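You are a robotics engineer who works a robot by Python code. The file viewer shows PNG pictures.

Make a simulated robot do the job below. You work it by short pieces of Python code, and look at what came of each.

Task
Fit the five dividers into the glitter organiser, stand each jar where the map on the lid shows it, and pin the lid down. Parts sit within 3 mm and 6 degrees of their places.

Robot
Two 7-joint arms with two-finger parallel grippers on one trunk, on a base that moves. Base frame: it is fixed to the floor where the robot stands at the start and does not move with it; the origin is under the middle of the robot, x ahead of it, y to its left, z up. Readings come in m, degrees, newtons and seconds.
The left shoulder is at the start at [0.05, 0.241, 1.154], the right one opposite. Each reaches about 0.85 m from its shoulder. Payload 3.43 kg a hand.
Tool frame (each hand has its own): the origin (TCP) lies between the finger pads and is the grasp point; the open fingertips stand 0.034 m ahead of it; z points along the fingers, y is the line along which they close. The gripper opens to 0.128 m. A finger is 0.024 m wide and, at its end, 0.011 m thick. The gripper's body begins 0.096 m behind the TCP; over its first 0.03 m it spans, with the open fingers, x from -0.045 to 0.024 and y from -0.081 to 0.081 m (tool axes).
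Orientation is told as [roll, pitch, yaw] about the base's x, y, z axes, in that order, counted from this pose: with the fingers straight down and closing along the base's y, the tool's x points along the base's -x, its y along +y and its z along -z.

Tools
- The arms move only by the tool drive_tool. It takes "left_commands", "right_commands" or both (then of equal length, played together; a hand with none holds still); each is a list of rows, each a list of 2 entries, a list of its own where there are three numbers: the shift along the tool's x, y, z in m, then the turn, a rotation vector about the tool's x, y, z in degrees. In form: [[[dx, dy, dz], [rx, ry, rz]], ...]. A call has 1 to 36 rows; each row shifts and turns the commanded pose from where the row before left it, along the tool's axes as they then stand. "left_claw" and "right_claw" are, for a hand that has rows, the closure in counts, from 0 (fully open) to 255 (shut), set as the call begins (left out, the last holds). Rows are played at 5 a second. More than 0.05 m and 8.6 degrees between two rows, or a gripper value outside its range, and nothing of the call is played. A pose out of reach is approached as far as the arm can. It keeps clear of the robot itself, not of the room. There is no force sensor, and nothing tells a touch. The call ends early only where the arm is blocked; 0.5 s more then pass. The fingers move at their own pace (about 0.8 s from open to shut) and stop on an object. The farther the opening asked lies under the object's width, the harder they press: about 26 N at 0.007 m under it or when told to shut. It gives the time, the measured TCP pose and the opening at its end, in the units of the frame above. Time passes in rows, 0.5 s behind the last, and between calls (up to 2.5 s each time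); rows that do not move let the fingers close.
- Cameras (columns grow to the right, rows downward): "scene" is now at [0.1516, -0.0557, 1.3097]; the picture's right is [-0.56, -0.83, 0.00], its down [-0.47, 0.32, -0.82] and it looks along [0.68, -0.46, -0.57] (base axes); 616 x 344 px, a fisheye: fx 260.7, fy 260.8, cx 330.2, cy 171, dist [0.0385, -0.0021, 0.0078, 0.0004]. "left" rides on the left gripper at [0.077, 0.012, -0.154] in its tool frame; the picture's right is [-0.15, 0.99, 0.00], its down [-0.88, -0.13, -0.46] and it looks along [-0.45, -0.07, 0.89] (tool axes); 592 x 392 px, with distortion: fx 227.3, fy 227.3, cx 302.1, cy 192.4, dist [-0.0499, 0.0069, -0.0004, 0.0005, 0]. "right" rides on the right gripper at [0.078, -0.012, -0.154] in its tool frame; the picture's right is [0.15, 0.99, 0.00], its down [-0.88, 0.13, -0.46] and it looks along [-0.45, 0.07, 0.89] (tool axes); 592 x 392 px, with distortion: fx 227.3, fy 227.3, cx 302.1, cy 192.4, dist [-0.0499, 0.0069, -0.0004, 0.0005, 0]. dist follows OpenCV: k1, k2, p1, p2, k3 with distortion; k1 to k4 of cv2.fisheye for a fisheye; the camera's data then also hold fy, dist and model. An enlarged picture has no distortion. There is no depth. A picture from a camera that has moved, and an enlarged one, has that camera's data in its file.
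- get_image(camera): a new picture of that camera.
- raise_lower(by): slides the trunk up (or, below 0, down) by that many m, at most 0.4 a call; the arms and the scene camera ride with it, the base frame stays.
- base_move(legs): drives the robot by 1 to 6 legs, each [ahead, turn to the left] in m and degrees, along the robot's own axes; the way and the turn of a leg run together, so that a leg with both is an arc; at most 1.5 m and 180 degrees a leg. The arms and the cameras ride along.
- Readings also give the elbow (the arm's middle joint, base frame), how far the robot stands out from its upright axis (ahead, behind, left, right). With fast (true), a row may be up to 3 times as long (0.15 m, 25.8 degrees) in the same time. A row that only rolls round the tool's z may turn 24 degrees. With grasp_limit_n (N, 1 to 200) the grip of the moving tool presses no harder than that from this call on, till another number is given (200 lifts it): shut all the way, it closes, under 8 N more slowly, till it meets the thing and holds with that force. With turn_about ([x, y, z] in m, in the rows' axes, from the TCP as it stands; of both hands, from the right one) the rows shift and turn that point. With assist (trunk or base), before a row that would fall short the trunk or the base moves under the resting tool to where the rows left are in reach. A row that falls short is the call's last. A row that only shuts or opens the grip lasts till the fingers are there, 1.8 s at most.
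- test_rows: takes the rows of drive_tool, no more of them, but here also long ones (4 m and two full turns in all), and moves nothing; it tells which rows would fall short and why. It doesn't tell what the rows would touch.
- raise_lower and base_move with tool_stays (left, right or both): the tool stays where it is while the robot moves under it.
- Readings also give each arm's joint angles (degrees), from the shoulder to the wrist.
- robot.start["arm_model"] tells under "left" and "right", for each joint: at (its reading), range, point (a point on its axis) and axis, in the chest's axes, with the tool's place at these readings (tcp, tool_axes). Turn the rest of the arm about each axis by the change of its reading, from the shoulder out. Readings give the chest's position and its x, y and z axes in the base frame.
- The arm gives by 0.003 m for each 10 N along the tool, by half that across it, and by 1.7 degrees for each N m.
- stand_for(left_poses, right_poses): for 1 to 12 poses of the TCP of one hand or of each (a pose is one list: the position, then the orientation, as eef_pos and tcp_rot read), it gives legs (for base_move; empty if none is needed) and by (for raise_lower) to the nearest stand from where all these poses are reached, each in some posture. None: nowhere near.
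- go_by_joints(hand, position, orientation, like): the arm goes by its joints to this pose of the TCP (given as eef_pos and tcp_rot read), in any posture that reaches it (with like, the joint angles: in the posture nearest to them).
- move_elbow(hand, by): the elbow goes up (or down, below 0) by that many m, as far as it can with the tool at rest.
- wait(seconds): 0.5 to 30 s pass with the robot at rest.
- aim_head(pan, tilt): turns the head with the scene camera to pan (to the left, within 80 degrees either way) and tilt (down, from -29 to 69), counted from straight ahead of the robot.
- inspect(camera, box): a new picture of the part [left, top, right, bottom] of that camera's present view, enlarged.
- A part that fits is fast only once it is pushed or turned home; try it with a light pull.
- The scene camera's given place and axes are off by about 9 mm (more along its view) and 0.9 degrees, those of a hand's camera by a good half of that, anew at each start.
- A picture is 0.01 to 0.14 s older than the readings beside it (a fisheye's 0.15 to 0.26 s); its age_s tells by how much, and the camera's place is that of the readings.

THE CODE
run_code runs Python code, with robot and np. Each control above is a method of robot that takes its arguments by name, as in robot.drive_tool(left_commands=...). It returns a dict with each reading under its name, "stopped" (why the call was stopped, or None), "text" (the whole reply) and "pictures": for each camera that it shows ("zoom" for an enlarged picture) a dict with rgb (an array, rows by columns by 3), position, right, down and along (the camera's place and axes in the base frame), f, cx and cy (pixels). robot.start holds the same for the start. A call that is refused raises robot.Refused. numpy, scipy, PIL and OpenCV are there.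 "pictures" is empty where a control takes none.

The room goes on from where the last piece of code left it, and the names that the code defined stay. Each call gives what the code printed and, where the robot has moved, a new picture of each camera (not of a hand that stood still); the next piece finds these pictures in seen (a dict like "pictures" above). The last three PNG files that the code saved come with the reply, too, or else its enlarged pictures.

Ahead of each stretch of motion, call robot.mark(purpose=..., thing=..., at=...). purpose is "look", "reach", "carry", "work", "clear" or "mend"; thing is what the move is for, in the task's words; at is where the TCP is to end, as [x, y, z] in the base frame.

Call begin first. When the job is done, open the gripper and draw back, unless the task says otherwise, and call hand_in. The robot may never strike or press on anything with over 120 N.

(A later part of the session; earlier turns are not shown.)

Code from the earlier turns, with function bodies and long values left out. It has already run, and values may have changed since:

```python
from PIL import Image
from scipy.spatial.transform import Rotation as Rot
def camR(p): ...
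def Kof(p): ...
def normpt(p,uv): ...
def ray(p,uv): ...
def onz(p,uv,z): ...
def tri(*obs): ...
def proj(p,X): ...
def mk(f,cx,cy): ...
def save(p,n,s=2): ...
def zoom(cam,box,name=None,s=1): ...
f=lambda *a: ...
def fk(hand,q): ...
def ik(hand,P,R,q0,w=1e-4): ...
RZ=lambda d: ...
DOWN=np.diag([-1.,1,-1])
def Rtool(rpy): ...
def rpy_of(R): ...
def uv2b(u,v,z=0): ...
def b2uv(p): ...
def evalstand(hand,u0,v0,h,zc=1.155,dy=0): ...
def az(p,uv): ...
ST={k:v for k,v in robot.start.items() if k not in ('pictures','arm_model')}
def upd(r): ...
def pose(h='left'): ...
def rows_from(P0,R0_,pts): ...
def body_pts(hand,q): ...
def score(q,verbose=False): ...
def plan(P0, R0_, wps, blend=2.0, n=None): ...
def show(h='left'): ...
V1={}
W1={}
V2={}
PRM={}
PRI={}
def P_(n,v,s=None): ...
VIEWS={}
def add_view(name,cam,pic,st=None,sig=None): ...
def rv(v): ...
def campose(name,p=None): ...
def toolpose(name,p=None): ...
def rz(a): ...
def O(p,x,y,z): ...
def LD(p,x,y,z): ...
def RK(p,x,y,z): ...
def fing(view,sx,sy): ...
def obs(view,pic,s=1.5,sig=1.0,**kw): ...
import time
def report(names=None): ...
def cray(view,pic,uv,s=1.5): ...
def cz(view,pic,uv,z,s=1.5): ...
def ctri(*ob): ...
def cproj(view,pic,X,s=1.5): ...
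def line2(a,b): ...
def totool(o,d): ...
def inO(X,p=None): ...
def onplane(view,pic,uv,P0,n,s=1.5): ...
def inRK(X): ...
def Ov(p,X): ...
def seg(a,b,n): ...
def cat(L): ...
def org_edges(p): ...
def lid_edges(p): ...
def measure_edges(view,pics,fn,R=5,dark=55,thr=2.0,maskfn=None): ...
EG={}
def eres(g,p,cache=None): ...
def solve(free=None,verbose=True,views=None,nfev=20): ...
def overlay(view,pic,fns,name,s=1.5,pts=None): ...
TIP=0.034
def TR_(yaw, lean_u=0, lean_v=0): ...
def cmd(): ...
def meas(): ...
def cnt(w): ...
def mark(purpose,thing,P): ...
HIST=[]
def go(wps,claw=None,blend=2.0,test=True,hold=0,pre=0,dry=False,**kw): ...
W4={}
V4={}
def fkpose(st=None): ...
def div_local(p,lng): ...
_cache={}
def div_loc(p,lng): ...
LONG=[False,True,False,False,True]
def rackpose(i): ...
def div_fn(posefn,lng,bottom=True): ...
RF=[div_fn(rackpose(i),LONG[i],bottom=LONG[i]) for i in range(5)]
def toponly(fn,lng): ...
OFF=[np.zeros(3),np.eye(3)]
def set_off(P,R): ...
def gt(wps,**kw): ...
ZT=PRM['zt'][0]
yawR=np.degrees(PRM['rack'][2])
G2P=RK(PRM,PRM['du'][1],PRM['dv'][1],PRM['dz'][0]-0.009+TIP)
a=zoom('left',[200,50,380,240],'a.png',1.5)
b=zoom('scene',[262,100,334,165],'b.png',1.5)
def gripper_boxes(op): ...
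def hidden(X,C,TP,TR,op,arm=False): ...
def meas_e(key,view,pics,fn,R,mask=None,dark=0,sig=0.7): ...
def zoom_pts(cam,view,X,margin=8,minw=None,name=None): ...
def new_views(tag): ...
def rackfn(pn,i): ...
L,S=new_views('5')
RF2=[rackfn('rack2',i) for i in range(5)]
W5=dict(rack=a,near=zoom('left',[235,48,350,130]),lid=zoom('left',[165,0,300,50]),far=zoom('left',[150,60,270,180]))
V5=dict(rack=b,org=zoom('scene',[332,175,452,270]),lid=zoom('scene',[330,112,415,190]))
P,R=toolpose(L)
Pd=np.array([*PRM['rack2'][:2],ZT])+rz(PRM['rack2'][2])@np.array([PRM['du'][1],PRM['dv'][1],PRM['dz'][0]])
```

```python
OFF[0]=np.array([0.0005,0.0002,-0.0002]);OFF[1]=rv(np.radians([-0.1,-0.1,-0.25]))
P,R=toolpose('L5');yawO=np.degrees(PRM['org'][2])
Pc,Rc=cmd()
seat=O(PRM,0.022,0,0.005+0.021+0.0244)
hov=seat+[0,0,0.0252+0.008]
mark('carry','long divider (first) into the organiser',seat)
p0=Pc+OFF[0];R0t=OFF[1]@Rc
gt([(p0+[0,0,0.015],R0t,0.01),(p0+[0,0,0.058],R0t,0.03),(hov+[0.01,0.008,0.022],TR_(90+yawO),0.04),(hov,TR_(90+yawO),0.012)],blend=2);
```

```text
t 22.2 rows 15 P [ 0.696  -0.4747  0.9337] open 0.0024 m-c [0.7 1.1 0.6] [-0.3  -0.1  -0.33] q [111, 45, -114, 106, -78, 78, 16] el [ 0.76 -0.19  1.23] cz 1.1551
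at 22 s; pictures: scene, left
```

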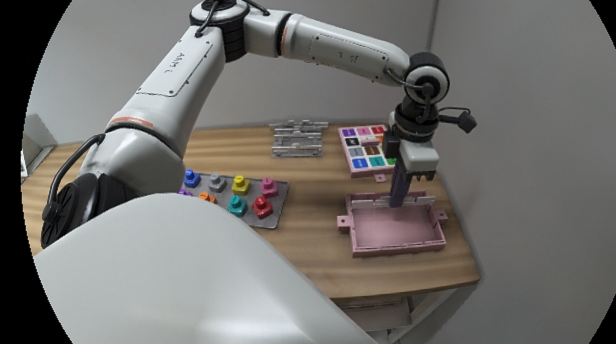

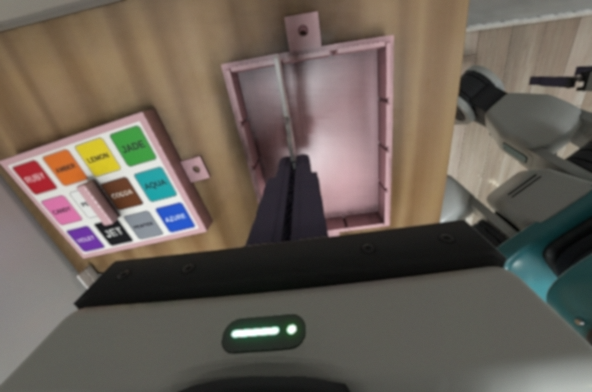

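```python
def org_pics(L,S):
    c=lambda x0,x1,y0,y1,z:[O(PRM,x,y,z) for x in (x0,x1) for y in (y0,y1)]
    lp=[zoom_pts('left',L,c(x0,x1,y0,y1,0.027),margin=6) for (x0,x1,y0,y1) in ((-0.075,0.075,-0.12,-0.03),(-0.075,0.075,-0.04,0.04),(-0.075,0.075,0.03,0.12))]
    sp=[zoom_pts('scene',S,c(x0,x1,y0,y1,0.027)+c(x0,x1,y0,y1,0.06),margin=4) for (x0,x1,y0,y1) in ((-0.075,0.075,-0.12,0.0),(-0.075,0.075,0.0,0.12))]
    return [p for p in lp if p],[p for p in sp if p]
def lid_pics(L,S):
    X=[LD(PRM,x,y,0.021) for x in (-0.1,0.1) for y in (-0.075,0.075)]
    return [p for p in [zoom_pts('left',L,X,margin=4)] if p],[p for p in [zoom_pts('scene',S,X,margin=4)] if p]
RFLAT=(RZ(90)@DOWN).T   # divider axes in the tool frame for the flat grip
def held(L,pn,R0h):
    def g(p):
        P,R=toolpose(L,p);h=p[pn];return P+R@h[:3],R@rv(h[3:])@R0h
    return g
def ang(R): return Rot.from_matrix(R).as_rotvec(degrees=True)
L,S=new_views('6');lp,sp=org_pics(L,S);ll,sl=lid_pics(L,S)
P_('h2',[0.0005,0,0.0244,0,0,0],[0.001,0.0004,0.001,np.radians(0.3),np.radians(1),np.radians(0.3)])
hp=held(L,'h2',RFLAT);HF=div_fn(hp,True)
lp.append(zoom_pts('left',L,[hp(PRM)[0]+[0,y,0] for y in (-0.1,-0.05)],margin=14))
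for R_ in (7,3,2):
    meas_e((L,'o'),L,lp,org_edges,R_);meas_e((S,'o'),S,sp,org_edges,min(R_,4));meas_e((L,'l'),L,ll,lid_edges,R_);meas_e((S,'l'),S,sl,lid_edges,min(R_,4))
    if R_<7: meas_e((L,'h'),L,lp,HF,R_+1);meas_e((S,'h'),S,sp,HF,R_)
    solve(free=['h2','view_'+L,'view_'+S],views=[L,S],verbose=False)
solve(verbose=False)
report(['cam_left','cam_scene','zt','org','h2','view_L6','view_S6','ab','inn'])
solve(free=['h2','view_'+L,'view_'+S],views=[L,S])
P,R=hp(PRM);print('divider in org',inO(P)*1000,ang(rz(-PRM['org'][2])@R),'ends',inO(P+R@[0,0.089,-0.021])*1000,inO(P+R@[0,-0.089,-0.021])*1000)
P,R=toolpose(L);print('tool-cmd',(P-cmd()[0])*1000,ang(R@cmd()[1].T),'fk-cmd',(fkpose()[0]-cmd()[0])*1000,ang(fkpose()[1]@cmd()[1].T))
overlay(L,lp[-1],[org_edges,HF],'a.png');overlay(S,sp[0],[org_edges,HF],'b.png');overlay(S,sp[1],[org_edges,HF],'c.png');
```

```text
cam_left [ 4.75  4.61 -0.4 ] [-0.09  0.02  0.21] +- [0.3 0.3 0.6] [0.05 0.05 0.06]
cam_scene [  1.33  -4.05 -10.26] [-0.    0.59  0.16] +- [0.7 0.7 0.8] [0.06 0.07 0.07]
zt [0.8492] +- [0.0007]
org [ 0.6735 -0.4755  0.0011] +- [0.0004 0.0004 0.001 ]
h2 [0.0007 0.0006 0.024  0.001  0.007  0.002 ] +- [0.0003 0.0002 0.0006 0.0039 0.0027 0.002 ]
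view_L6 [ 0.31 -0.09 -0.22] [ 0.06 -0.01  0.12] +- [0.3 0.3 0.3] [0.06 0.05 0.04]
view_S6 [ 0.15 -0.12  0.88] [ 0.04  0.05 -0.01] +- [0.4 0.5 0.5] [0.07 0.06 0.06]
ab [0.0935 0.0715] +- [0.0001 0.    ]
inn [0.0865 0.0644 0.0302 0.005  0.044 ] +- [0.0001 0.     0.0002 0.     0.    ]
('L6', 'o') 125 med 0.11 out 0 | ('S6', 'o') 157 med 0.18 out 1 | ('L6', 'l') 94 med 0.31 out 0 | ('S6', 'l') 55 med 0.22 out 0 | ('L6', 'h') 20 med 0.72 out 3 | ('S6', 'h') 51 med 0.2 out 3 | 
divider in org [22.2367 -0.0534 60.3403] [-0.5376 -0.0634 -0.0583] ends [22.3508 88.7456 38.5062] [ 22.1689 -89.2465  40.1763]
tool-cmd [1.0571 1.0071 0.3537] [-0.236  -0.1077 -0.2114] fk-cmd [1.737  0.0284 0.8621] [-0.4492 -0.0702 -0.3279]
at 22 s; pictures: a.png, b.png, c.png
```

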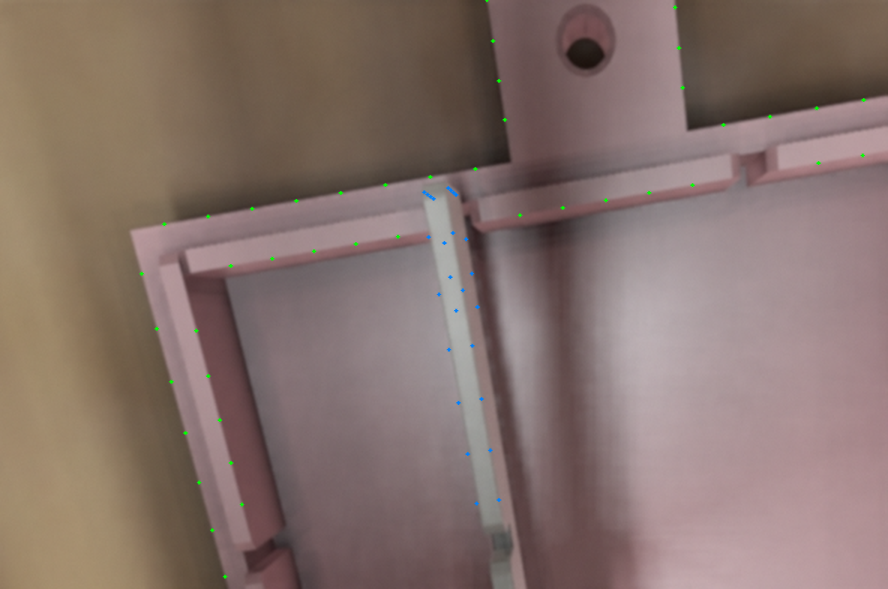

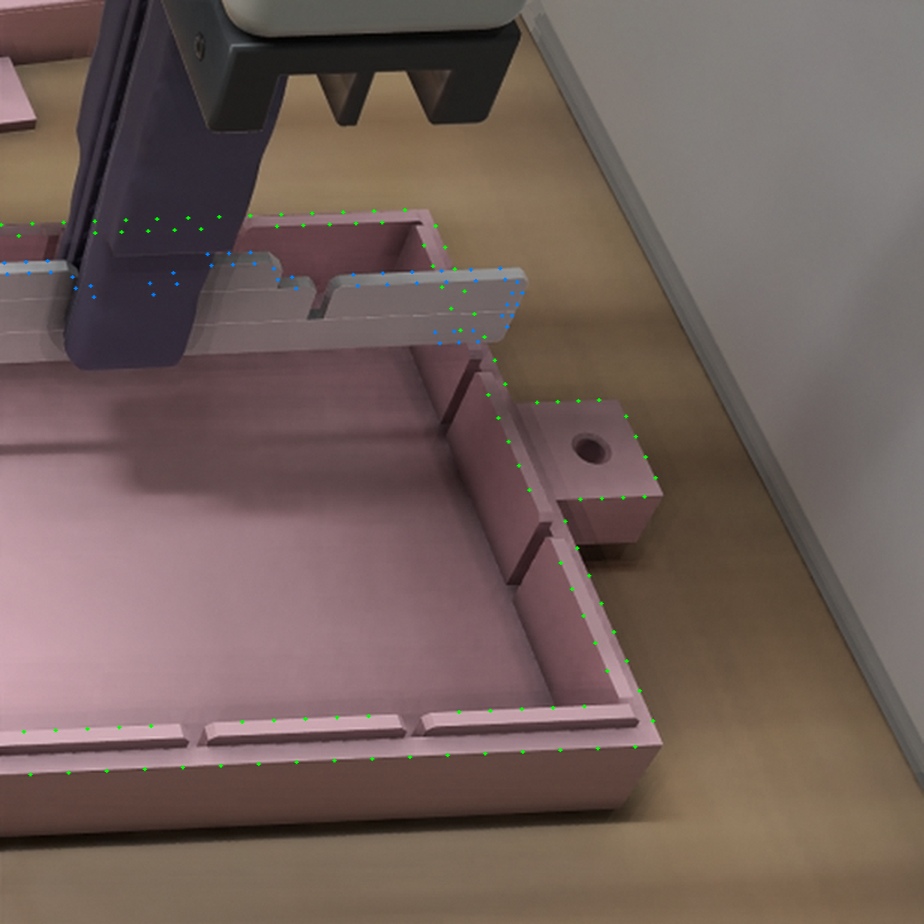

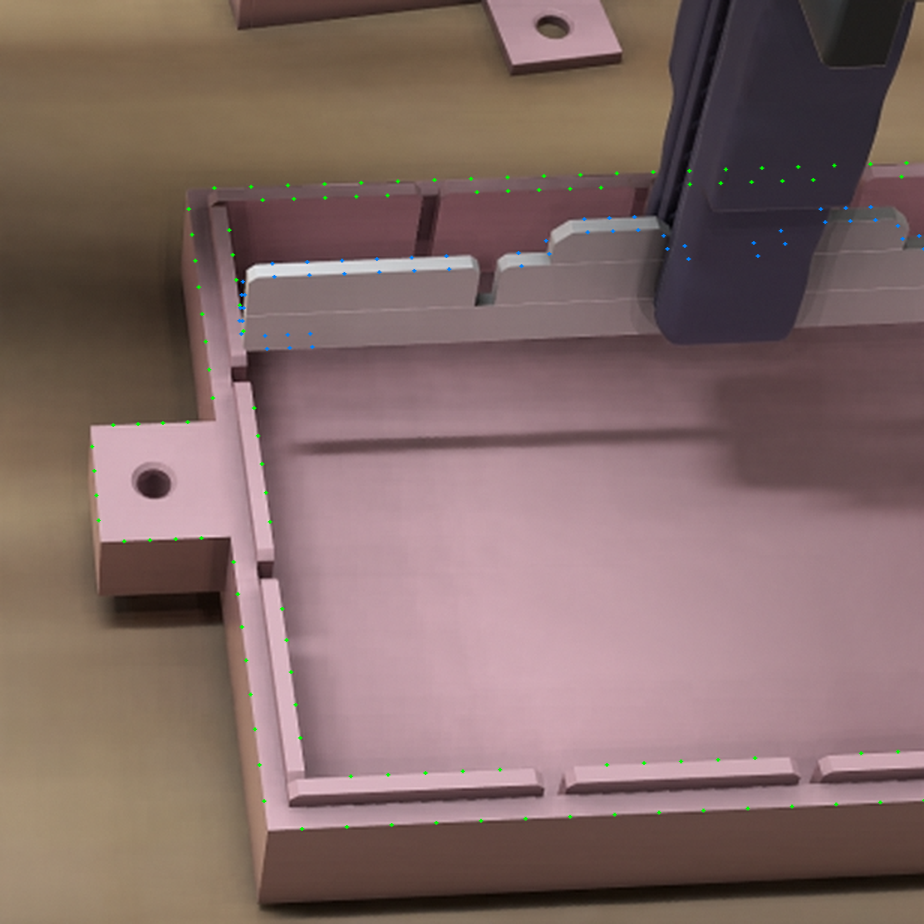

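```python
def obj_to(cur,tgt):
    Pc,Rc=cmd();D=tgt[1]@cur[1].T
    return tgt[0]+D@(Pc-cur[0]),D@Rc
cur=hp(PRM);RO=rz(PRM['org'][2])
Pt,Rt=obj_to(cur,(O(PRM,0.022,0,0.026),RO))
mark('carry','long divider (first) into the organiser',Pt)
go([(Pt+[0,0,0.028],Rt,0.005),(Pt+[0,0,0.018],Rt,0.004),(Pt,Rt,0.006)],blend=1.5)
def look_div(tag,pn,R0h,lng,prev=None,free_org=True,Rs=(6,3,2),show=True,lid=True):
    L,S=new_views(tag);lp,sp=org_pics(L,S);ll,sl=lid_pics(L,S) if lid else ([],[])
    hp=held(L,pn,R0h);HF=div_fn(hp,lng,bottom=False);P,R=hp(PRM)
    z=zoom_pts('left',L,[P+R@[0,y,0] for y in (-0.1,0.1)],margin=8)
    if z: lp.append(z)
    fr=[pn,'view_'+L,'view_'+S]+(['org'] if free_org else [])
    for k,R_ in enumerate(Rs):
        meas_e((L,'o'),L,lp,org_edges,R_);meas_e((S,'o'),S,sp,org_edges,min(R_,4))
        if lid: meas_e((L,'l'),L,ll,lid_edges,R_);meas_e((S,'l'),S,sl,lid_edges,min(R_,4))
        if k>0: meas_e((L,'h'),L,lp,HF,R_+1);meas_e((S,'h'),S,sp,HF,R_+1)
        solve(free=fr,views=[L,S],verbose=(k==len(Rs)-1))
    P,R=hp(PRM);print('org',PRM['org'],'in hand',PRM[pn][:3]*1000,np.degrees(PRM[pn][3:]))
    Lh=0.089 if lng else 0.067
    print('divider in org',inO(P)*1000,ang(rz(-PRM['org'][2])@R),'ends',inO(P+R@[0,Lh,0])*1000,inO(P+R@[0,-Lh,0])*1000)
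    TP,TR=toolpose(L);print('tool-cmd',(TP-cmd()[0])*1000,ang(TR@cmd()[1].T),'fk-cmd',(fkpose()[0]-cmd()[0])*1000,ang(fkpose()[1]@cmd()[1].T))
    if show:
        overlay(L,lp[0],[org_edges,HF],'a.png');overlay(S,sp[0],[org_edges,HF],'b.png');overlay(S,sp[1],[org_edges,HF],'c.png')
    return hp,L,S,lp,sp
def copyp(new,old,s): P_(new,PRM[old].copy(),s)
import copy,pickle
CAL0=copy.deepcopy(PRM)
SH=[0.001,0.0003,0.001,np.radians(0.2),np.radians(1),np.radians(0.2)]
copyp('h2b','h2',SH)
hp,L,S,lp,sp=look_div('7','h2b',RFLAT,True)
```

```text
t 24.2 rows 9 P [ 0.696  -0.475   0.9094] open 0.0024 m-c [ 1.   1.  10.6] [-0.54 -0.46 -0.29] q [108, 45, -115, 105, -81, 75, 17] el [ 0.76 -0.19  1.22] cz 1.1544
('L7', 'o') 113 med 0.09 out 0 | ('S7', 'o') 149 med 0.09 out 1 | ('L7', 'l') 78 med 0.32 out 0 | ('S7', 'l') 52 med 0.23 out 0 | ('L7', 'h') 20 med 0.52 out 2 | ('S7', 'h') 30 med 1.48 out 14 | 
org [ 0.6735 -0.4755  0.001 ] in hand [ 0.7949 -0.0277 24.5608] [ 0.0322 -0.5055 -0.3574]
divider in org [22.3538 -0.4759 36.9588] [ 0.6321 -0.335   0.3646] ends [21.7846 88.5169 37.939 ] [ 22.9229 -89.4687  35.9786]
tool-cmd [ 0.655   0.7386 11.8944] [-0.5089 -0.4647 -0.3254] fk-cmd [ 0.546   0.9233 10.4426] [-0.5834 -0.4822 -0.2378]
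at 24 s; pictures: scene, left, a.png, b.png, c.png
```

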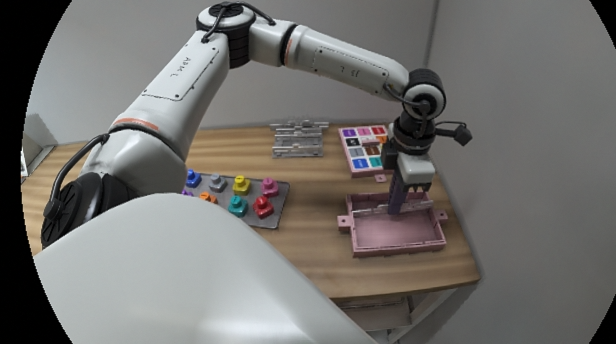

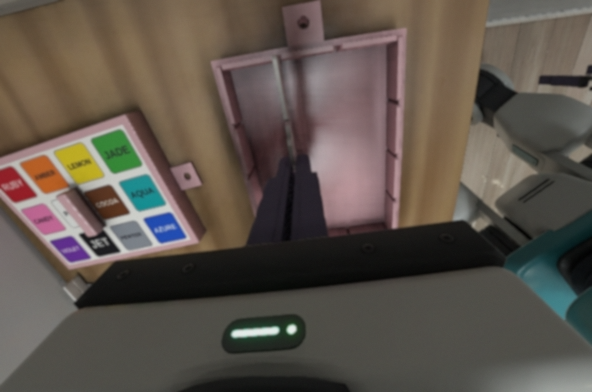

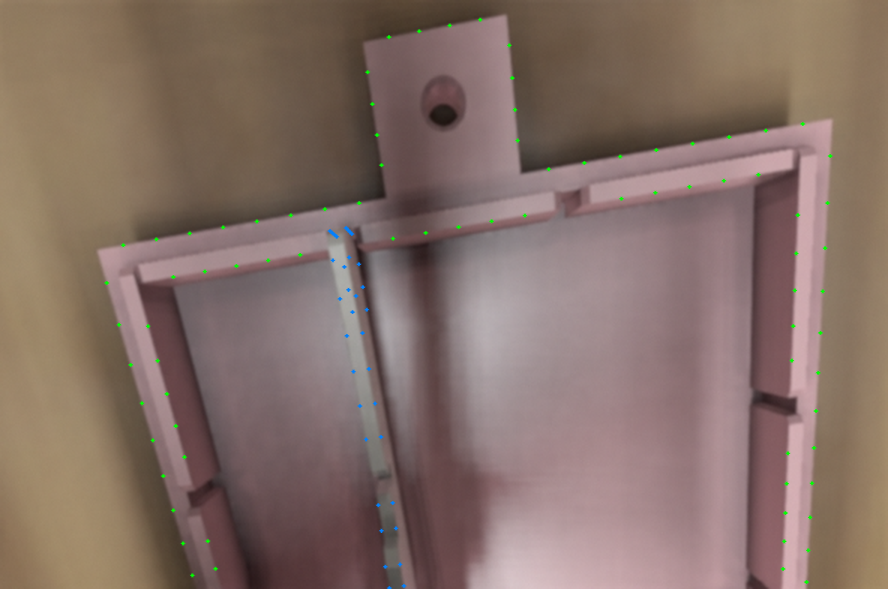

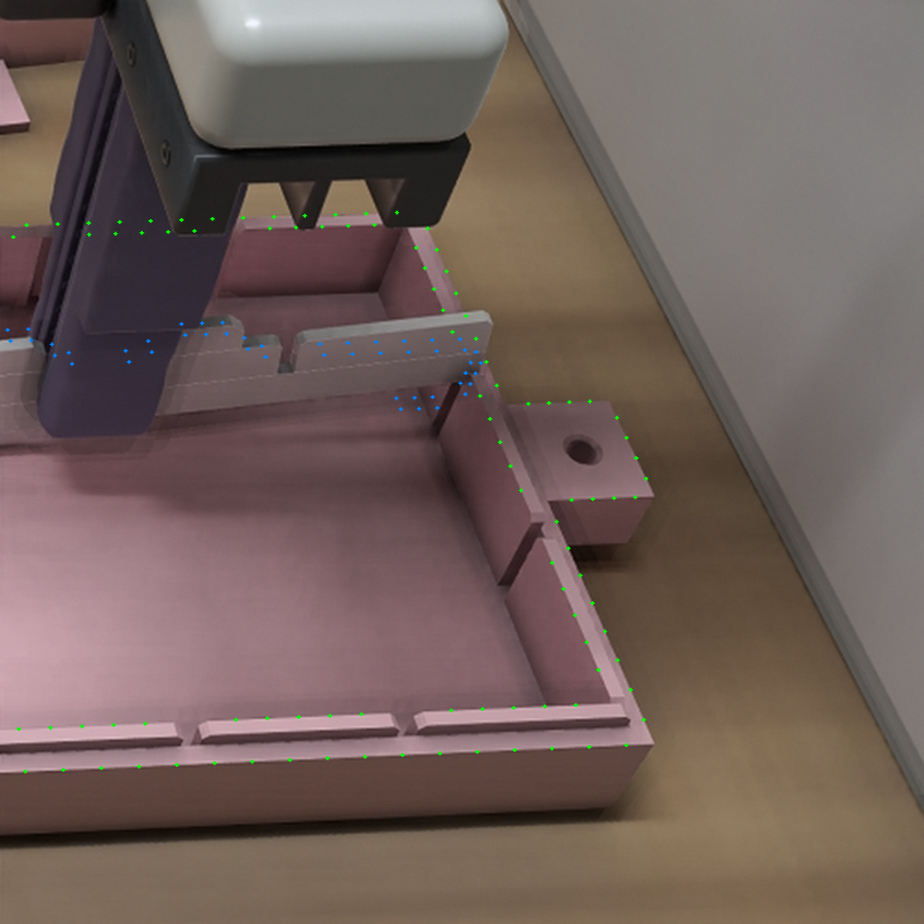

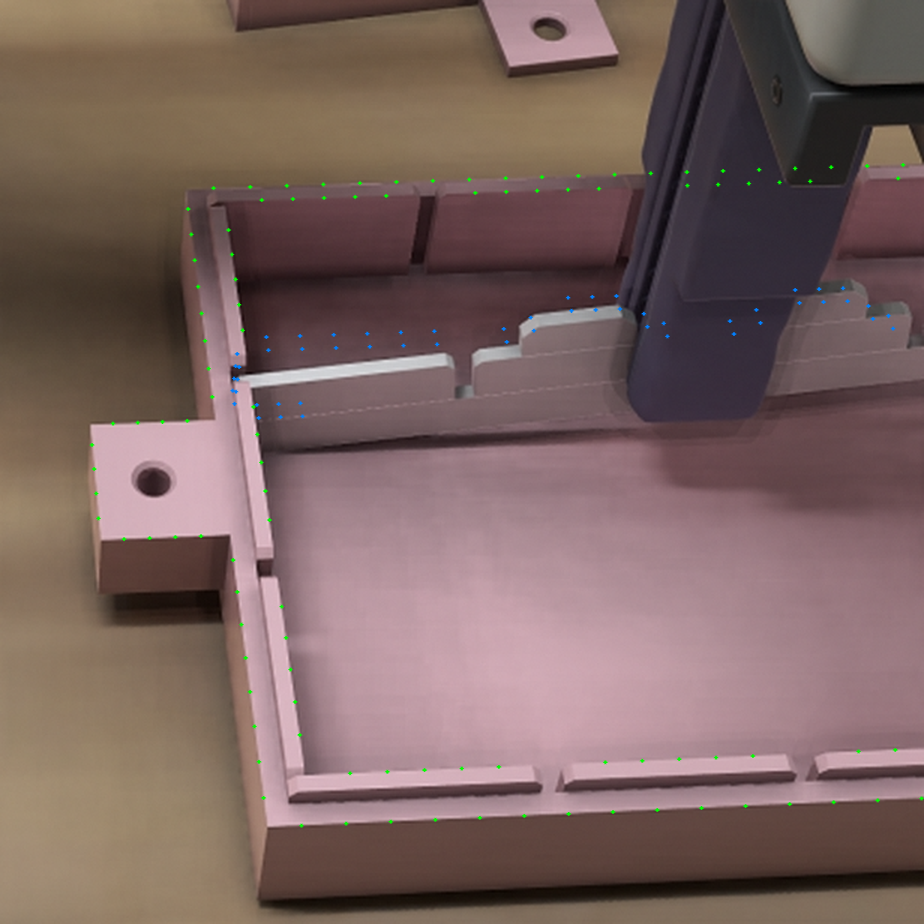

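```python
e1=zoom_pts('left',L,[O(PRM,0.022,-0.088,0.035)],minw=70,name='a.png')
e2=zoom_pts('scene',S,[O(PRM,0.022,-0.083,0.03)],minw=30,name='b.png')
e3=zoom_pts('scene',S,[O(PRM,0.022,0.083,0.02)],minw=30,name='c.png')
print(e1['f'],e2['f'],e3['f'])
```

```text
1820.0 2298.0 2298.0
at 24 s; pictures: a.png, b.png, c.png
```

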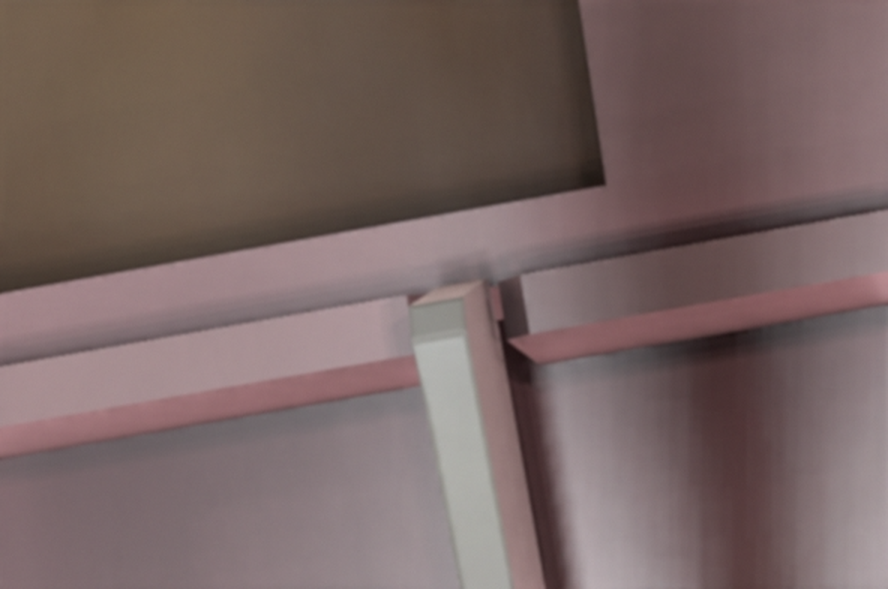

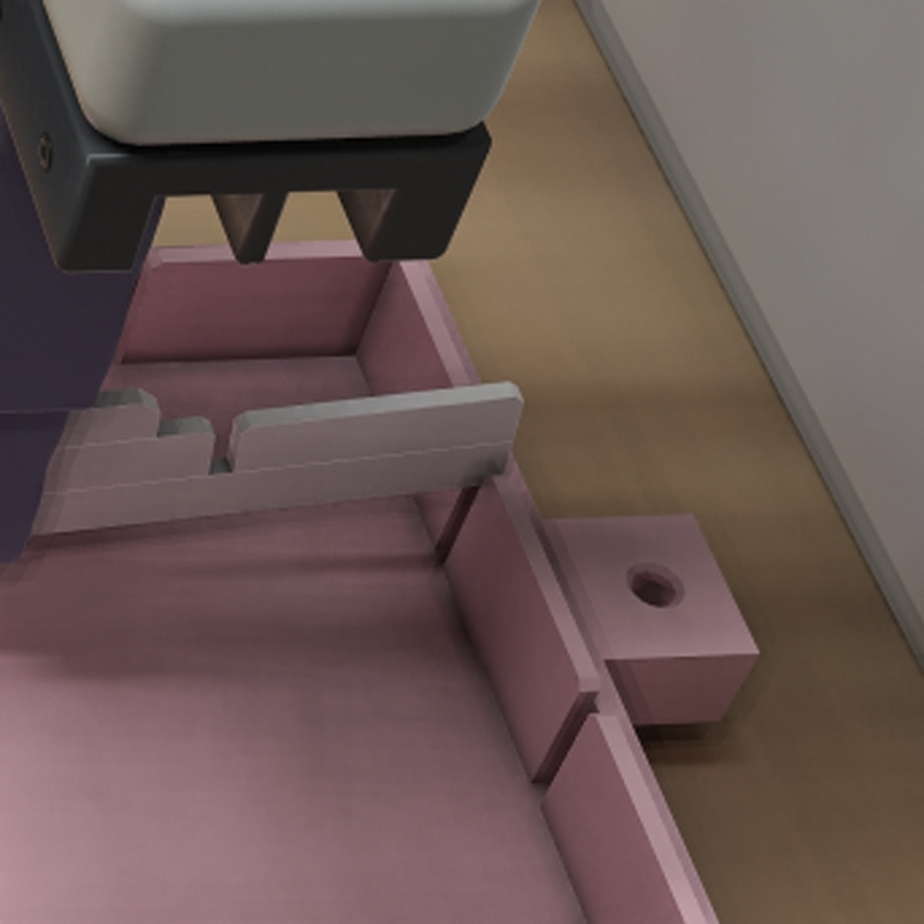

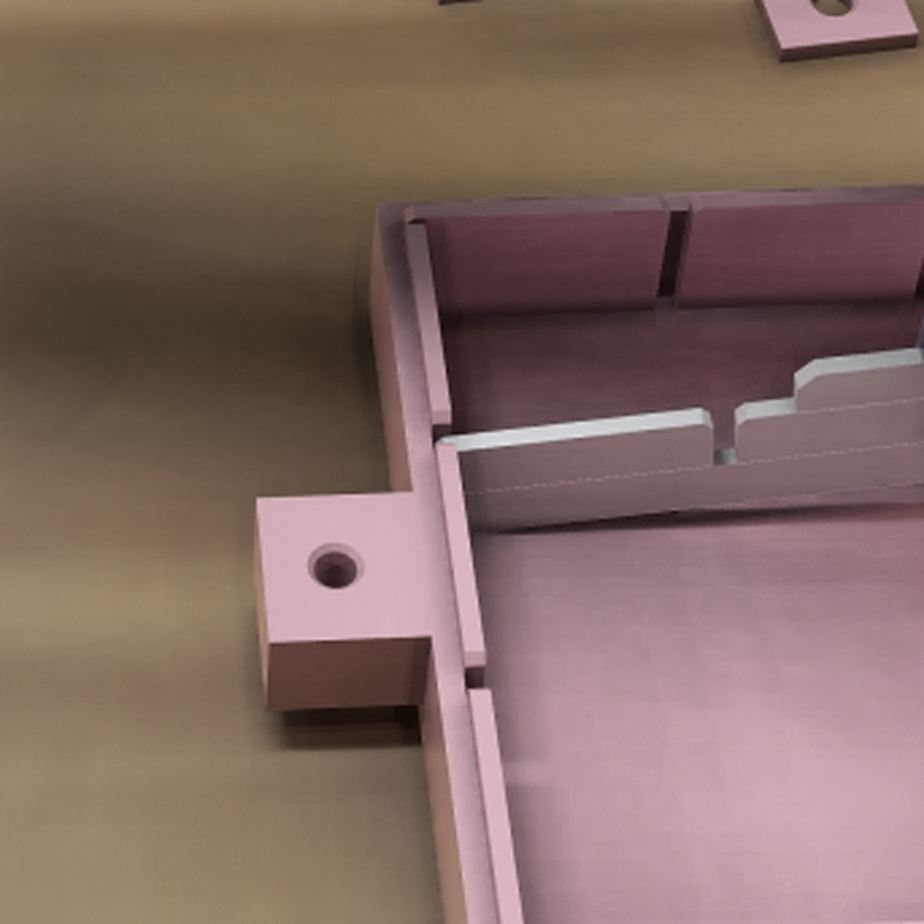

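```python
P_('dc',[0.0015],[0.0005])
def div_local(p,lng):
    t,th,h,La,Lb=p['dg'];c=p['dc'][0];Lh=La if lng else Lb;L=[];V=[]
    def add(a,b,n,vis): L.append(seg(a,b,n));V.extend([vis]*n)
    secs=[(0.049,Lh-0.003,7),(0.0355,0.040,1),(0.004,0.009,1)] if lng else [(0.014,Lh-0.003,9)]
    tabs=[0.022,-0.022] if lng else [0.]
    for sx in (1,-1):
        for sy in (1,-1):
            for a,b,n in secs: add((sx*t,sy*a,0),(sx*t,sy*b,0),n,0)
            add((sx*t,sy*Lh,-0.003),(sx*t,sy*Lh,-h+0.003),6,sx)
            add((sx*t,sy*(Lh-0.003),-h),(sx*t,sy*(Lh-(0.06 if lng else 0.04)),-h),6,sx*2)
            if lng:
                for yy in (0.042,0.046): add((sx*t,sy*yy,-0.003),(sx*t,sy*yy,-0.009),2,sx)
            else:
                for yy in (0.020,0.024): add((sx*t,sy*yy,-0.012),(sx*t,sy*yy,-0.018),2,sx*2)
        for cc in tabs:
            add((sx*t,cc-0.007,th),(sx*t,cc+0.007,th),3,0)
            for sy in (1,-1): add((sx*t,cc+sy*0.011,0.001),(sx*t,cc+sy*0.011,th-0.0035),2,sx)
    for sy in (1,-1):
        add((-t*0.6,sy*(Lh-c),0),(t*0.6,sy*(Lh-c),0),3,0)
        add((-t*0.6,sy*Lh,-c),(t*0.6,sy*Lh,-c),3,3*sy)
    X,T=cat(L);return X,T,np.array(V)
def div_loc(p,lng):
    k=(lng,p['dc'][0])+tuple(p['dg'])
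    if k not in _cache:
        if len(_cache)>200:_cache.clear()
        _cache[k]=div_local(p,lng)
    return _cache[k]
def org_hides(X,C):
    # is X hidden by the organiser's walls?
    x,c=inO(X),inO(C);d=c-x
    if x[2]>0.0302: return False
    if (abs(x[0])>0.0640 or abs(x[1])>0.086) and abs(x[0])<0.072 and abs(x[1])<0.094: return d[2]/np.linalg.norm(d)<0.96 or x[2]<0.022
    if abs(x[0])>0.08 or abs(x[1])>0.1: return False
    q=x+d*(0.031-x[2])/d[2]
    return abs(q[0])>0.064 or abs(q[1])>0.086
def div_fn(posefn,lng,bottom=True):
    def fn(p):
        X,T,V=div_loc(p,lng);P,R=posefn(p);return P+X@R.T,T@R.T
    def mask(i,Xw,C):
        X,T,V=div_loc(PRM,lng);P,R=posefn(PRM);d=R.T@(C-Xw)/np.linalg.norm(C-Xw)
        if org_hides(Xw,C): return False
        if V[i]==0: return True
        if abs(V[i])==3: return np.sign(V[i])*d[1]+d[2]>0.4
        if abs(V[i])==2 and not bottom: return False
        return np.sign(V[i])*d[0]>0.15
    fn.mask=mask;return fn
# rebuild the rack fits with the new model
RF=[div_fn(rackpose(i),LONG[i],bottom=LONG[i]) for i in range(5)];RF2=[rackfn('rack2',i) for i in range(5)]
for k in list(EG):
    if isinstance(k[1],int):
        fn=(RF2 if k[0] in('L5','S5') else RF)[k[1]]; meas_e(k,k[0],EG[k]['pics'],fn,2,dark=75 if k[0]=='S4' else 0)
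HF6=div_fn(held('L6','h2',RFLAT),True)
for v in ('L6','S6'): meas_e((v,'h'),v,EG[(v,'h')]['pics'],HF6,3)
P_('bk',[0.0895,0.0675],[0.0003,0.0003])
def slot_edges(p):
    ia,ib,zl,zf,pt=p['inn'];H=p['H'][0];ba,bb=p['bk'];L=[]
    for s in (1,-1):
        for k in (-1,0,1): L.append(seg((k*pt-0.016,s*ba,zl),(k*pt+0.016,s*ba,zl),4))
        for k in (-1.5,-.5,.5,1.5): L.append(seg((s*bb,k*pt-0.016,zl),(s*bb,k*pt+0.016,zl),4))
    X,T=cat(L); return Ov(p,X),T@rz(p['org'][2]).T
PRM['h2b'][:]=[0.0012,0,0.0244,0,np.radians(6.3),0];PRI['h2b']=(PRM['h2b'].copy(),np.array([0.003,0.0004,0.003,0.004,0.05,0.004]))
HF=div_fn(hp,True)
for R_ in (8,4,3,2):
    meas_e((L,'h'),L,lp+[e1],HF,R_+1);meas_e((S,'h'),S,sp+[e2,e3],HF,R_)
    meas_e((L,'o'),L,lp+[e1],org_edges,3);meas_e((S,'o'),S,sp+[e2,e3],org_edges,2)
    solve(free=['h2b','view_'+L,'view_'+S],views=[L,S],verbose=False)
for v in ('L3','L6','L7'): meas_e((v,'s'),v,EG[(v,'o')]['pics'],slot_edges,3)
t0=time.time();solve(verbose=False);print(time.time()-t0)
report(['cam_left','cam_scene','zt','org','h2','h2b','dg','dc','bk','inn','ab','H'])
solve(free=['h2b'],views=[L,S,'L6','S6'])
for nm,g in (('before',held('L6','h2',RFLAT)),('now',hp)):
    P,R=g(PRM);Lh,h=PRM['dg'][3],PRM['dg'][2];print(nm,inO(P)*1000,ang(rz(-PRM['org'][2])@R),[inO(P+R@[0,y,z])*1000 for y in (Lh,-Lh) for z in (0,-h)])
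overlay(L,e1,[org_edges,HF,slot_edges],'a.png');overlay(S,e2,[org_edges,HF],'b.png');overlay(S,e3,[org_edges,HF],'c.png');
```

```text
15.861652612686157
cam_left [ 4.66  4.54 -0.34] [-0.11  0.03  0.22] +- [0.2 0.3 0.6] [0.04 0.05 0.06]
cam_scene [ 1.   -4.19 -9.97] [-0.02  0.61  0.15] +- [0.6 0.6 0.7] [0.06 0.07 0.07]
zt [0.849] +- [0.0007]
org [ 0.6736 -0.4754  0.0011] +- [0.0003 0.0003 0.001 ]
h2 [ 0.0008  0.0006  0.0239 -0.0013  0.0113  0.004 ] +- [0.0002 0.0002 0.0006 0.003  0.0022 0.0018]
h2b [ 0.001   0.0003  0.0248  0.0007  0.1184 -0.0055] +- [0.0002 0.0002 0.0006 0.0024 0.0025 0.0017]
dg [0.0016 0.009  0.022  0.089  0.0671] +- [0. 0. 0. 0. 0.]
dc [0.0014] +- [0.]
bk [0.0895 0.0675] +- [0. 0.]
inn [0.0865 0.0644 0.0302 0.005  0.044 ] +- [0.     0.     0.0002 0.     0.    ]
ab [0.0935 0.0715] +- [0. 0.]
H [0.0262] +- [0.0002]
('L6', 'o') 125 med 0.11 out 0 | ('S6', 'o') 157 med 0.19 out 1 | ('L6', 'l') 94 med 0.3 out 0 | ('S6', 'l') 55 med 0.23 out 0 | ('L6', 'h') 28 med 0.77 out 8 | ('S6', 'h') 86 med 0.2 out 4 | ('L7', 'o') 113 med 0.1 out 0 | ('S7', 'o') 149 med 0.15 out 0 | ('L7', 'l') 78 med 0.34 out 0 | ('S7', 'l') 52 med 0.22 out 0 | ('L7', 'h') 28 med 0.47 out 7 | ('S7', 'h') 60 med 0.22 out 3 | ('L6', 's') 39 med 0.1 out 0 | ('L7', 's') 37 med 0.16 out 0 | 
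before [22.1503 -0.2779 60.4932] [-0.7707  0.067  -0.1754] [array([22.422 , 88.6925, 59.2962]), array([22.3959, 88.3966, 37.3024]), array([ 21.8786, -89.2482,  61.6902]), array([ 21.8524, -89.544 ,  39.6964])]
now [22.0355 -0.7545 36.7467] [-6.6718 -0.3335  0.3014] [array([21.5986, 87.6205, 26.4077]), array([21.7331, 85.0653,  4.5612]), array([ 22.4725, -89.1295,  47.0856]), array([ 22.6069, -91.6847,  25.2392])]
at 24 s; pictures: a.png, b.png, c.png
```

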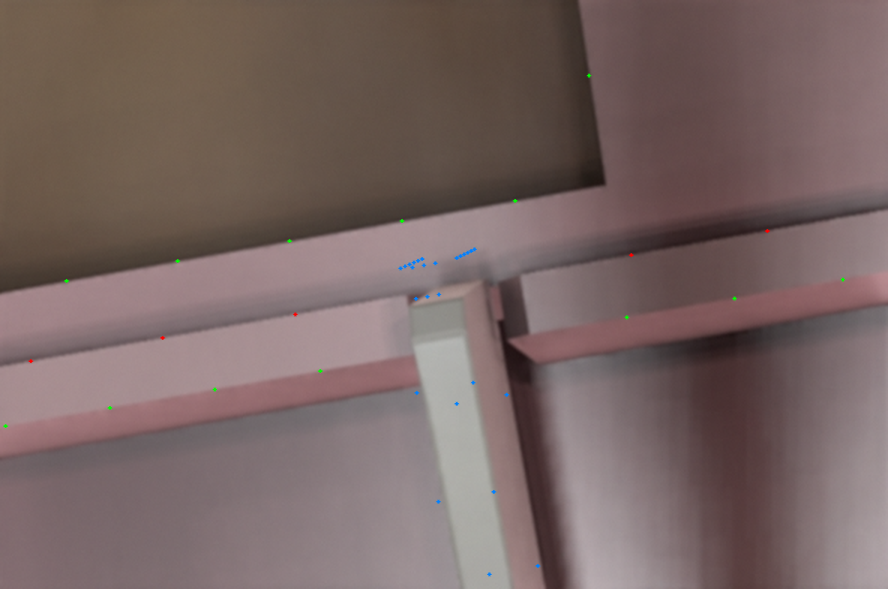

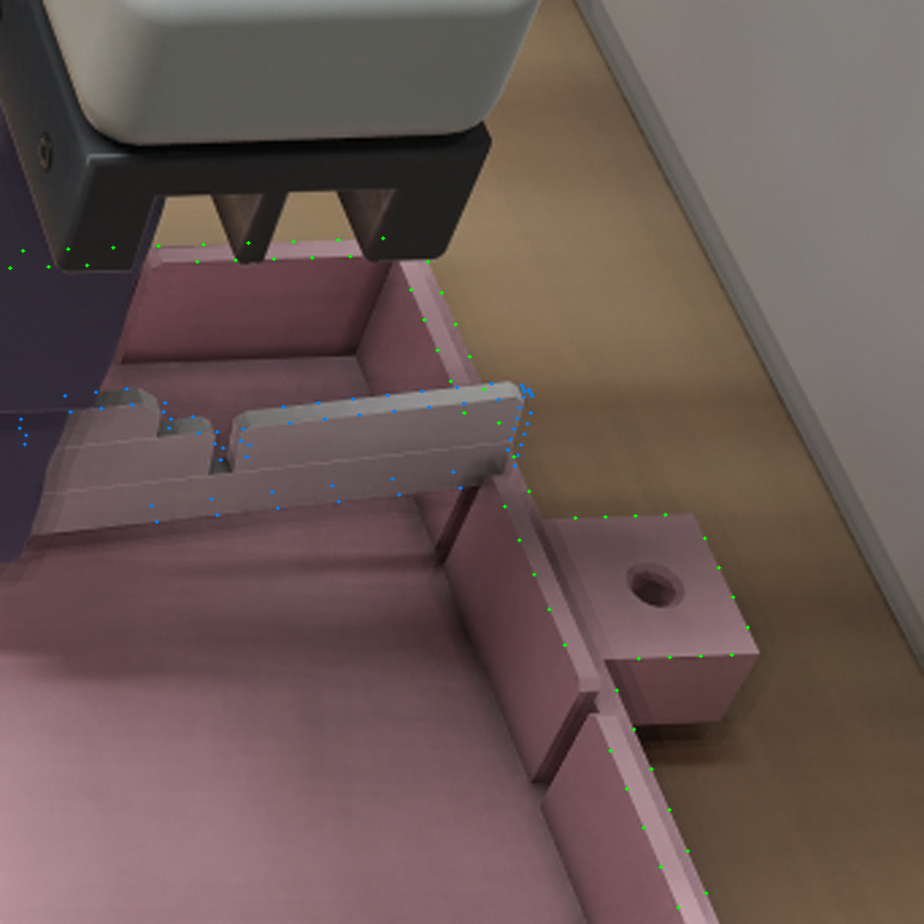

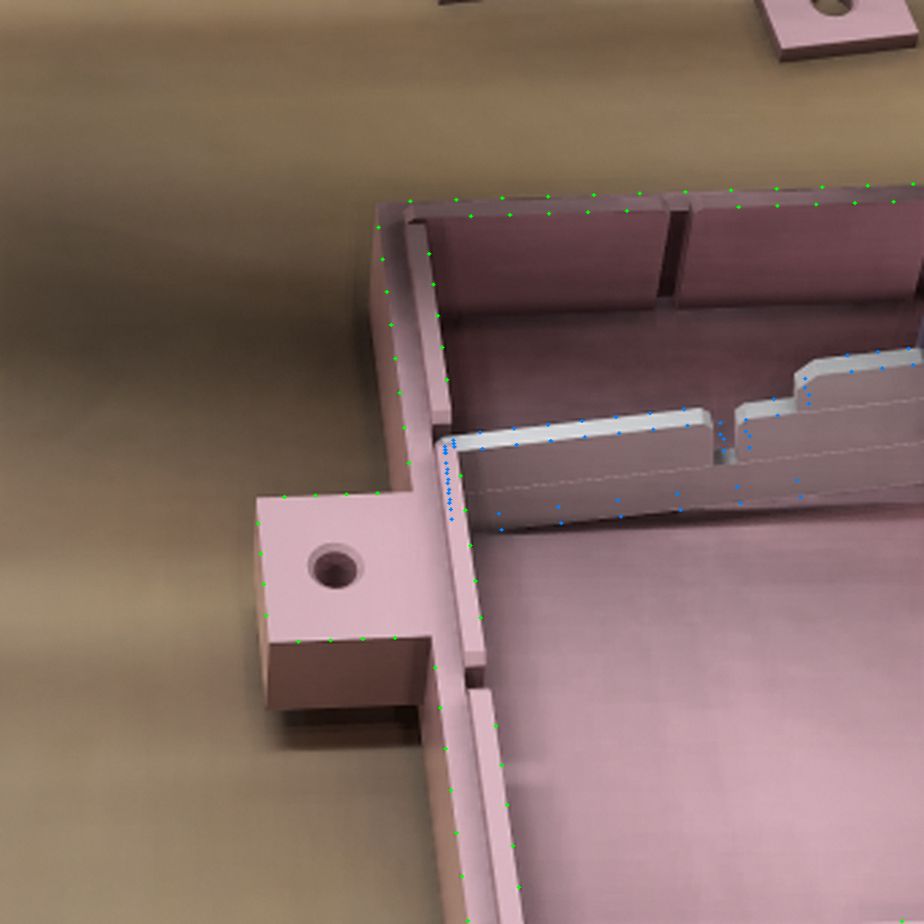

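```python
PRM['h2b'][0]-=0.0019;PRI['h2b'][0][0]=PRM['h2b'][0]
for R_ in (4,3,2):
    meas_e((L,'h'),L,lp+[e1],HF,R_+2);meas_e((S,'h'),S,sp+[e2,e3],HF,R_)
    for v in ('L6','S6'): meas_e((v,'h'),v,EG[(v,'h')]['pics'],HF6,R_+1)
    solve(free=['h2b','h2','dc','view_'+L,'view_'+S,'view_L6','view_S6'],views=[L,S,'L6','S6'],verbose=R_==2)
report(['h2','h2b','dc'])
for nm,g in (('before',held('L6','h2',RFLAT)),('now',hp)):
    P,R=g(PRM);Lh,h=PRM['dg'][3],PRM['dg'][2];print(nm,inO(P)*1000,ang(rz(-PRM['org'][2])@R),[np.round(inO(P+R@[0,y,z])*1000,1) for y in (Lh,-Lh) for z in (0,-h)])
overlay(L,e1,[org_edges,HF,slot_edges],'a.png');overlay(S,e3,[org_edges,HF],'b.png');overlay('L6',EG[('L6','h')]['pics'][-1],[org_edges,HF6],'c.png');
```

```text
('L6', 'o') 125 med 0.12 out 0 | ('S6', 'o') 157 med 0.17 out 1 | ('L6', 'l') 94 med 0.31 out 0 | ('S6', 'l') 55 med 0.21 out 0 | ('L6', 'h') 28 med 1.16 out 8 | ('S6', 'h') 86 med 0.2 out 7 | ('L7', 'o') 113 med 0.1 out 0 | ('S7', 'o') 149 med 0.16 out 0 | ('L7', 'l') 78 med 0.34 out 0 | ('S7', 'l') 52 med 0.23 out 0 | ('L7', 'h') 28 med 0.42 out 2 | ('S7', 'h') 72 med 0.21 out 0 | ('L6', 's') 39 med 0.13 out 0 | ('L7', 's') 37 med 0.15 out 0 | 
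h2 [ 0.0011  0.0006  0.0239 -0.0001  0.0097  0.0033] +- [0.     0.0001 0.0001 0.0028 0.0021 0.0014]
h2b [-0.0007  0.0001  0.0252  0.0021  0.1294  0.0022] +- [0.     0.0001 0.0002 0.0023 0.0021 0.0013]
dc [0.0017] +- [0.]
before [22.146  -0.5262 60.4907] [-0.7165  0.0049 -0.1364] [array([22.4, 88.4, 59.4]), array([22.4, 88.2, 37.4]), array([ 21.9, -89.5,  61.6]), array([ 21.9, -89.8,  39.6])]
now [22.1921  0.9278 36.3315] [-7.2985 -0.4137 -0.1409] [array([22.5, 89.2, 25. ]), array([22.6, 86.4,  3.2]), array([ 21.9, -87.3,  47.6]), array([ 22.1, -90.1,  25.8])]
at 24 s; pictures: a.png, b.png, c.png
```

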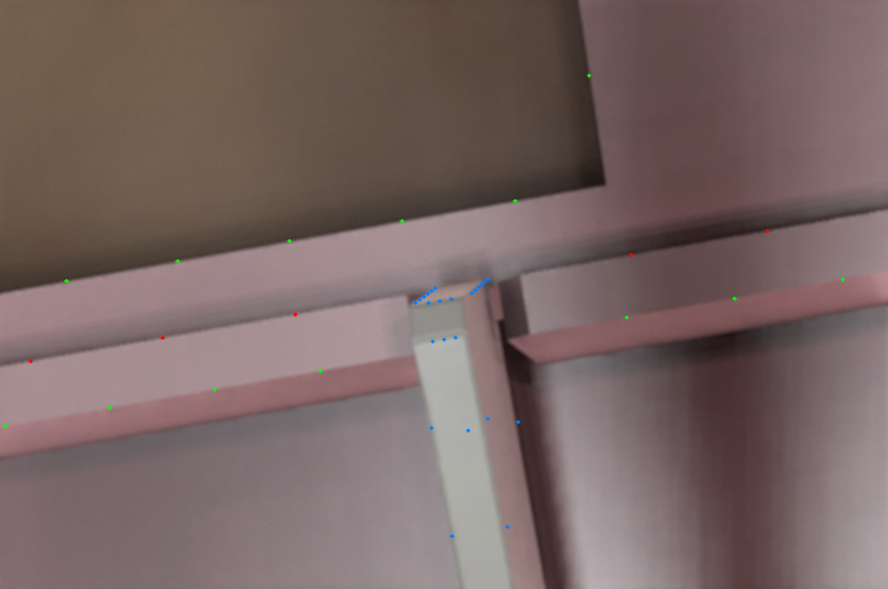

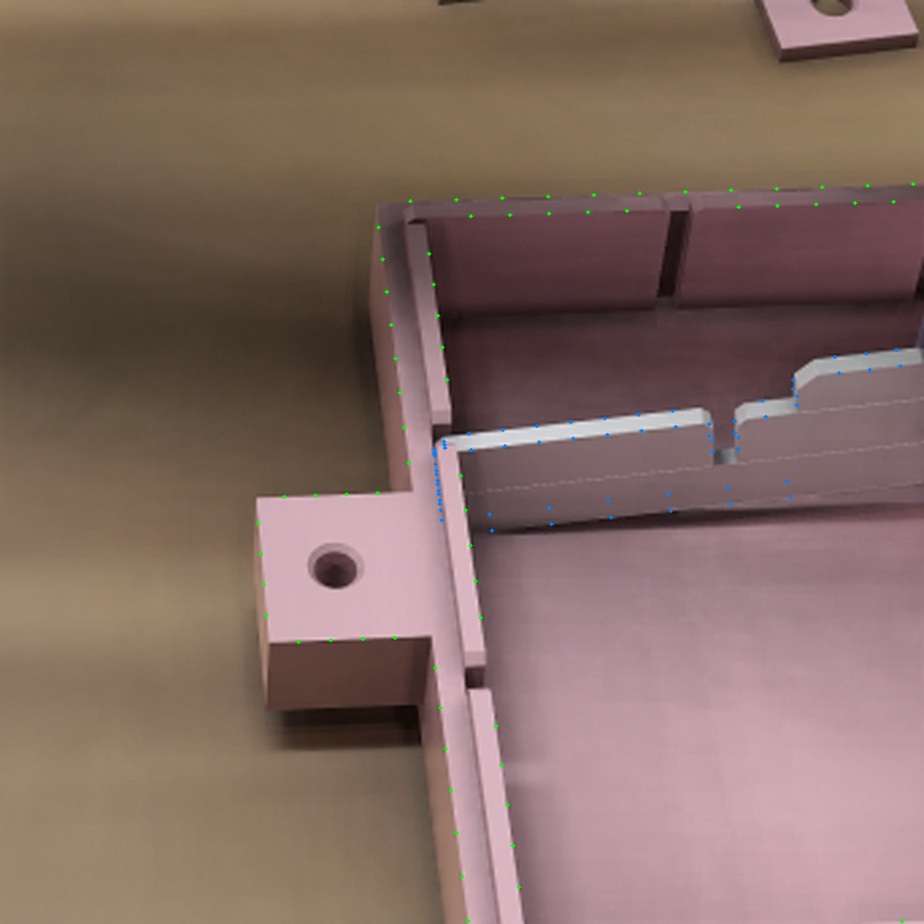

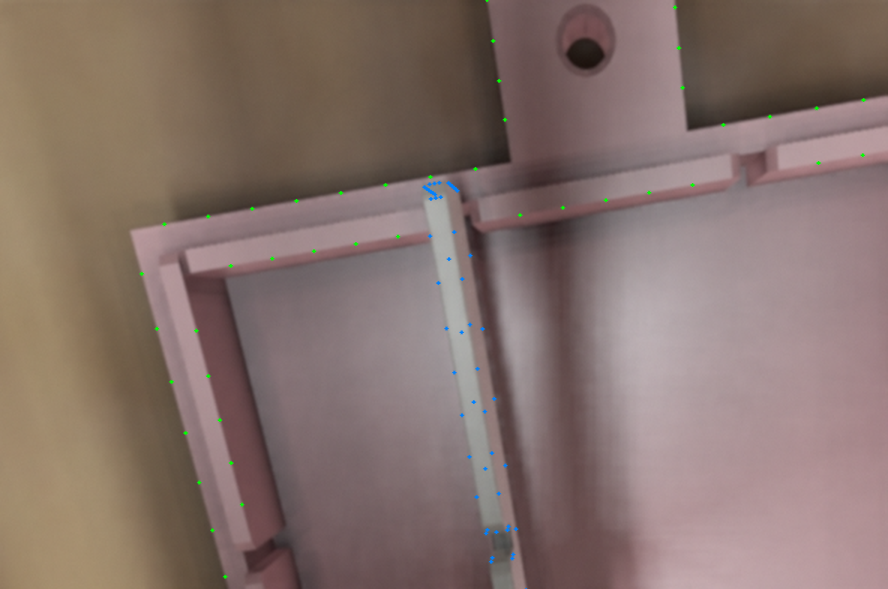

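```python
def tool_for(obj,h,R0h):
    # tool pose that puts the held object at obj=(P,R)
    R=obj[1]@(rv(h[3:])@R0h).T; return obj[0]-R@h[:3],R
def dpose(x,y,zb,th,along='v',lng=True):
    # divider pose with the middle of its bottom edge at (x,y,zb) in the organiser's frame, +end raised by th degrees
    RO=rz(PRM['org'][2]);R=RO@(np.eye(3) if along=='v' else RZ(-90))@rv([np.radians(th),0,0])
    return O(PRM,x,y,zb)+R@[0,0,PRM['dg'][2]],R
T6=toolpose('L6');c6=HIST[3][0];print(T6[0]-c6[0])
OFF[0]=T6[0]-c6[0];OFF[1]=T6[1]@c6[1].T
h=PRM['h2b'].copy();RIM=PRM['H'][0]
def bottom_mid(th,zr): return zr-0.089*np.sin(np.radians(-th))
w1=tool_for(dpose(0.022,-0.0019,bottom_mid(-7.3,RIM+0.0012),-7.3),h,RFLAT)
w2=tool_for(dpose(0.022,-0.0006,bottom_mid(-2.0,RIM+0.002),-2.0),h,RFLAT)
print(toolpose('L7')[0],w1[0],w2[0],cmd()[0])
mark('mend','long divider (first): level it in its slots',w2[0])
gt([w1+(0.006,),w2+(0.004,2.0)],blend=1.0)
def look_div(tag,pn,R0h,lng,free_org=True,Rs=(6,4,3,2),show=True,lid=True,bottom=True):
    L,S=new_views(tag);lp,sp=org_pics(L,S);ll,sl=lid_pics(L,S) if lid else ([],[])
    hp=held(L,pn,R0h);HF=div_fn(hp,lng,bottom=bottom);P,R=hp(PRM);Lh=0.089 if lng else 0.067
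    ends=[P+R@[0,s*(Lh-0.004),-0.006] for s in (-1,1)]
    le=[z for z in [zoom_pts('left',L,[e],minw=75) for e in ends if not hidden(e,campose(L)[0],*toolpose(L),ST['left_opening'])] if z]
    se=[z for z in [zoom_pts('scene',S,[e],minw=40) for e in ends] if z]
    z=zoom_pts('left',L,ends,margin=8)
    lp=lp+le+([z] if z else []);sp=sp+se
    fr=[pn,'view_'+L,'view_'+S]+(['org'] if free_org else [])
    for k,R_ in enumerate(Rs):
        meas_e((L,'o'),L,lp,org_edges,R_+1);meas_e((S,'o'),S,sp,org_edges,min(R_,4))
        if lid: meas_e((L,'l'),L,ll,lid_edges,R_);meas_e((S,'l'),S,sl,lid_edges,min(R_,4))
        if k>0: meas_e((L,'h'),L,lp,HF,2*R_);meas_e((S,'h'),S,sp,HF,R_+1)
        solve(free=fr,views=[L,S],verbose=(k==len(Rs)-1))
    P,R=hp(PRM);print('org',PRM['org'],'in hand',PRM[pn][:3]*1000,np.degrees(PRM[pn][3:]))
    print('divider top in org',np.round(inO(P)*1000,2),np.round(ang(rz(-PRM['org'][2])@R@(np.eye(3) if lng else RZ(90))),2),'bottom ends',[np.round(inO(P+R@[0,s*Lh,-PRM['dg'][2]])*1000,2) for s in (1,-1)])
    TP,TR=toolpose(L);print('tool-cmd',np.round((TP-cmd()[0])*1000,2),np.round(ang(TR@cmd()[1].T),2),'fk-cmd',np.round((fkpose()[0]-cmd()[0])*1000,2),np.round(ang(fkpose()[1]@cmd()[1].T),2))
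    if show:
        A_=[overlay(L,p,[org_edges,HF],None) for p in le[:2]]
        if A_: Image.fromarray(np.vstack(A_)).save('a.png')
        Image.fromarray(np.hstack([overlay(S,p,[org_edges,HF],None)[200:724,150:774] for p in se[::-1]])).save('b.png')
    return hp,L,S,lp,sp
copyp('h2c','h2b',SH)
hp,L,S,lp,sp=look_div('8','h2c',RFLAT,True)
```

```text
[0.0012 0.0011 0.0002]
[ 0.6958 -0.4752  0.9105] [ 0.6958 -0.4752  0.9121] [ 0.6958 -0.4783  0.9211] [ 0.695  -0.476   0.8988]
t 26.4 rows 6 P [ 0.6959 -0.4796  0.921 ] open 0.0024 m-c [ 1.3 -0.3  0.1] [-0.18  0.18 -0.07] q [109, 40, -115, 100, -76, 80, 15] el [ 0.76 -0.22  1.23] cz 1.155
('L8', 'o') 116 med 0.1 out 0 | ('S8', 'o') 158 med 0.23 out 2 | ('L8', 'l') 88 med 0.34 out 0 | ('S8', 'l') 61 med 0.23 out 0 | ('L8', 'h') 28 med 0.39 out 1 | ('S8', 'h') 82 med 0.33 out 10 | 
org [ 0.6732 -0.4755  0.0033] in hand [-0.2677 -0.0544 23.0605] [0.1302 7.2836 0.2548]
divider top in org [22.04 -1.89 48.46] [-1.81  0.26  0.02] bottom ends [array([21.9 , 86.37, 23.67]), array([ 21.98, -91.54,  29.29])]
tool-cmd [ 0.79 -0.4  -0.58] [-0.2   0.16  0.06] fk-cmd [ 0.94 -0.41 -0.27] [-0.3   0.14  0.  ]
at 26 s; pictures: scene, left, a.png, b.png
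```

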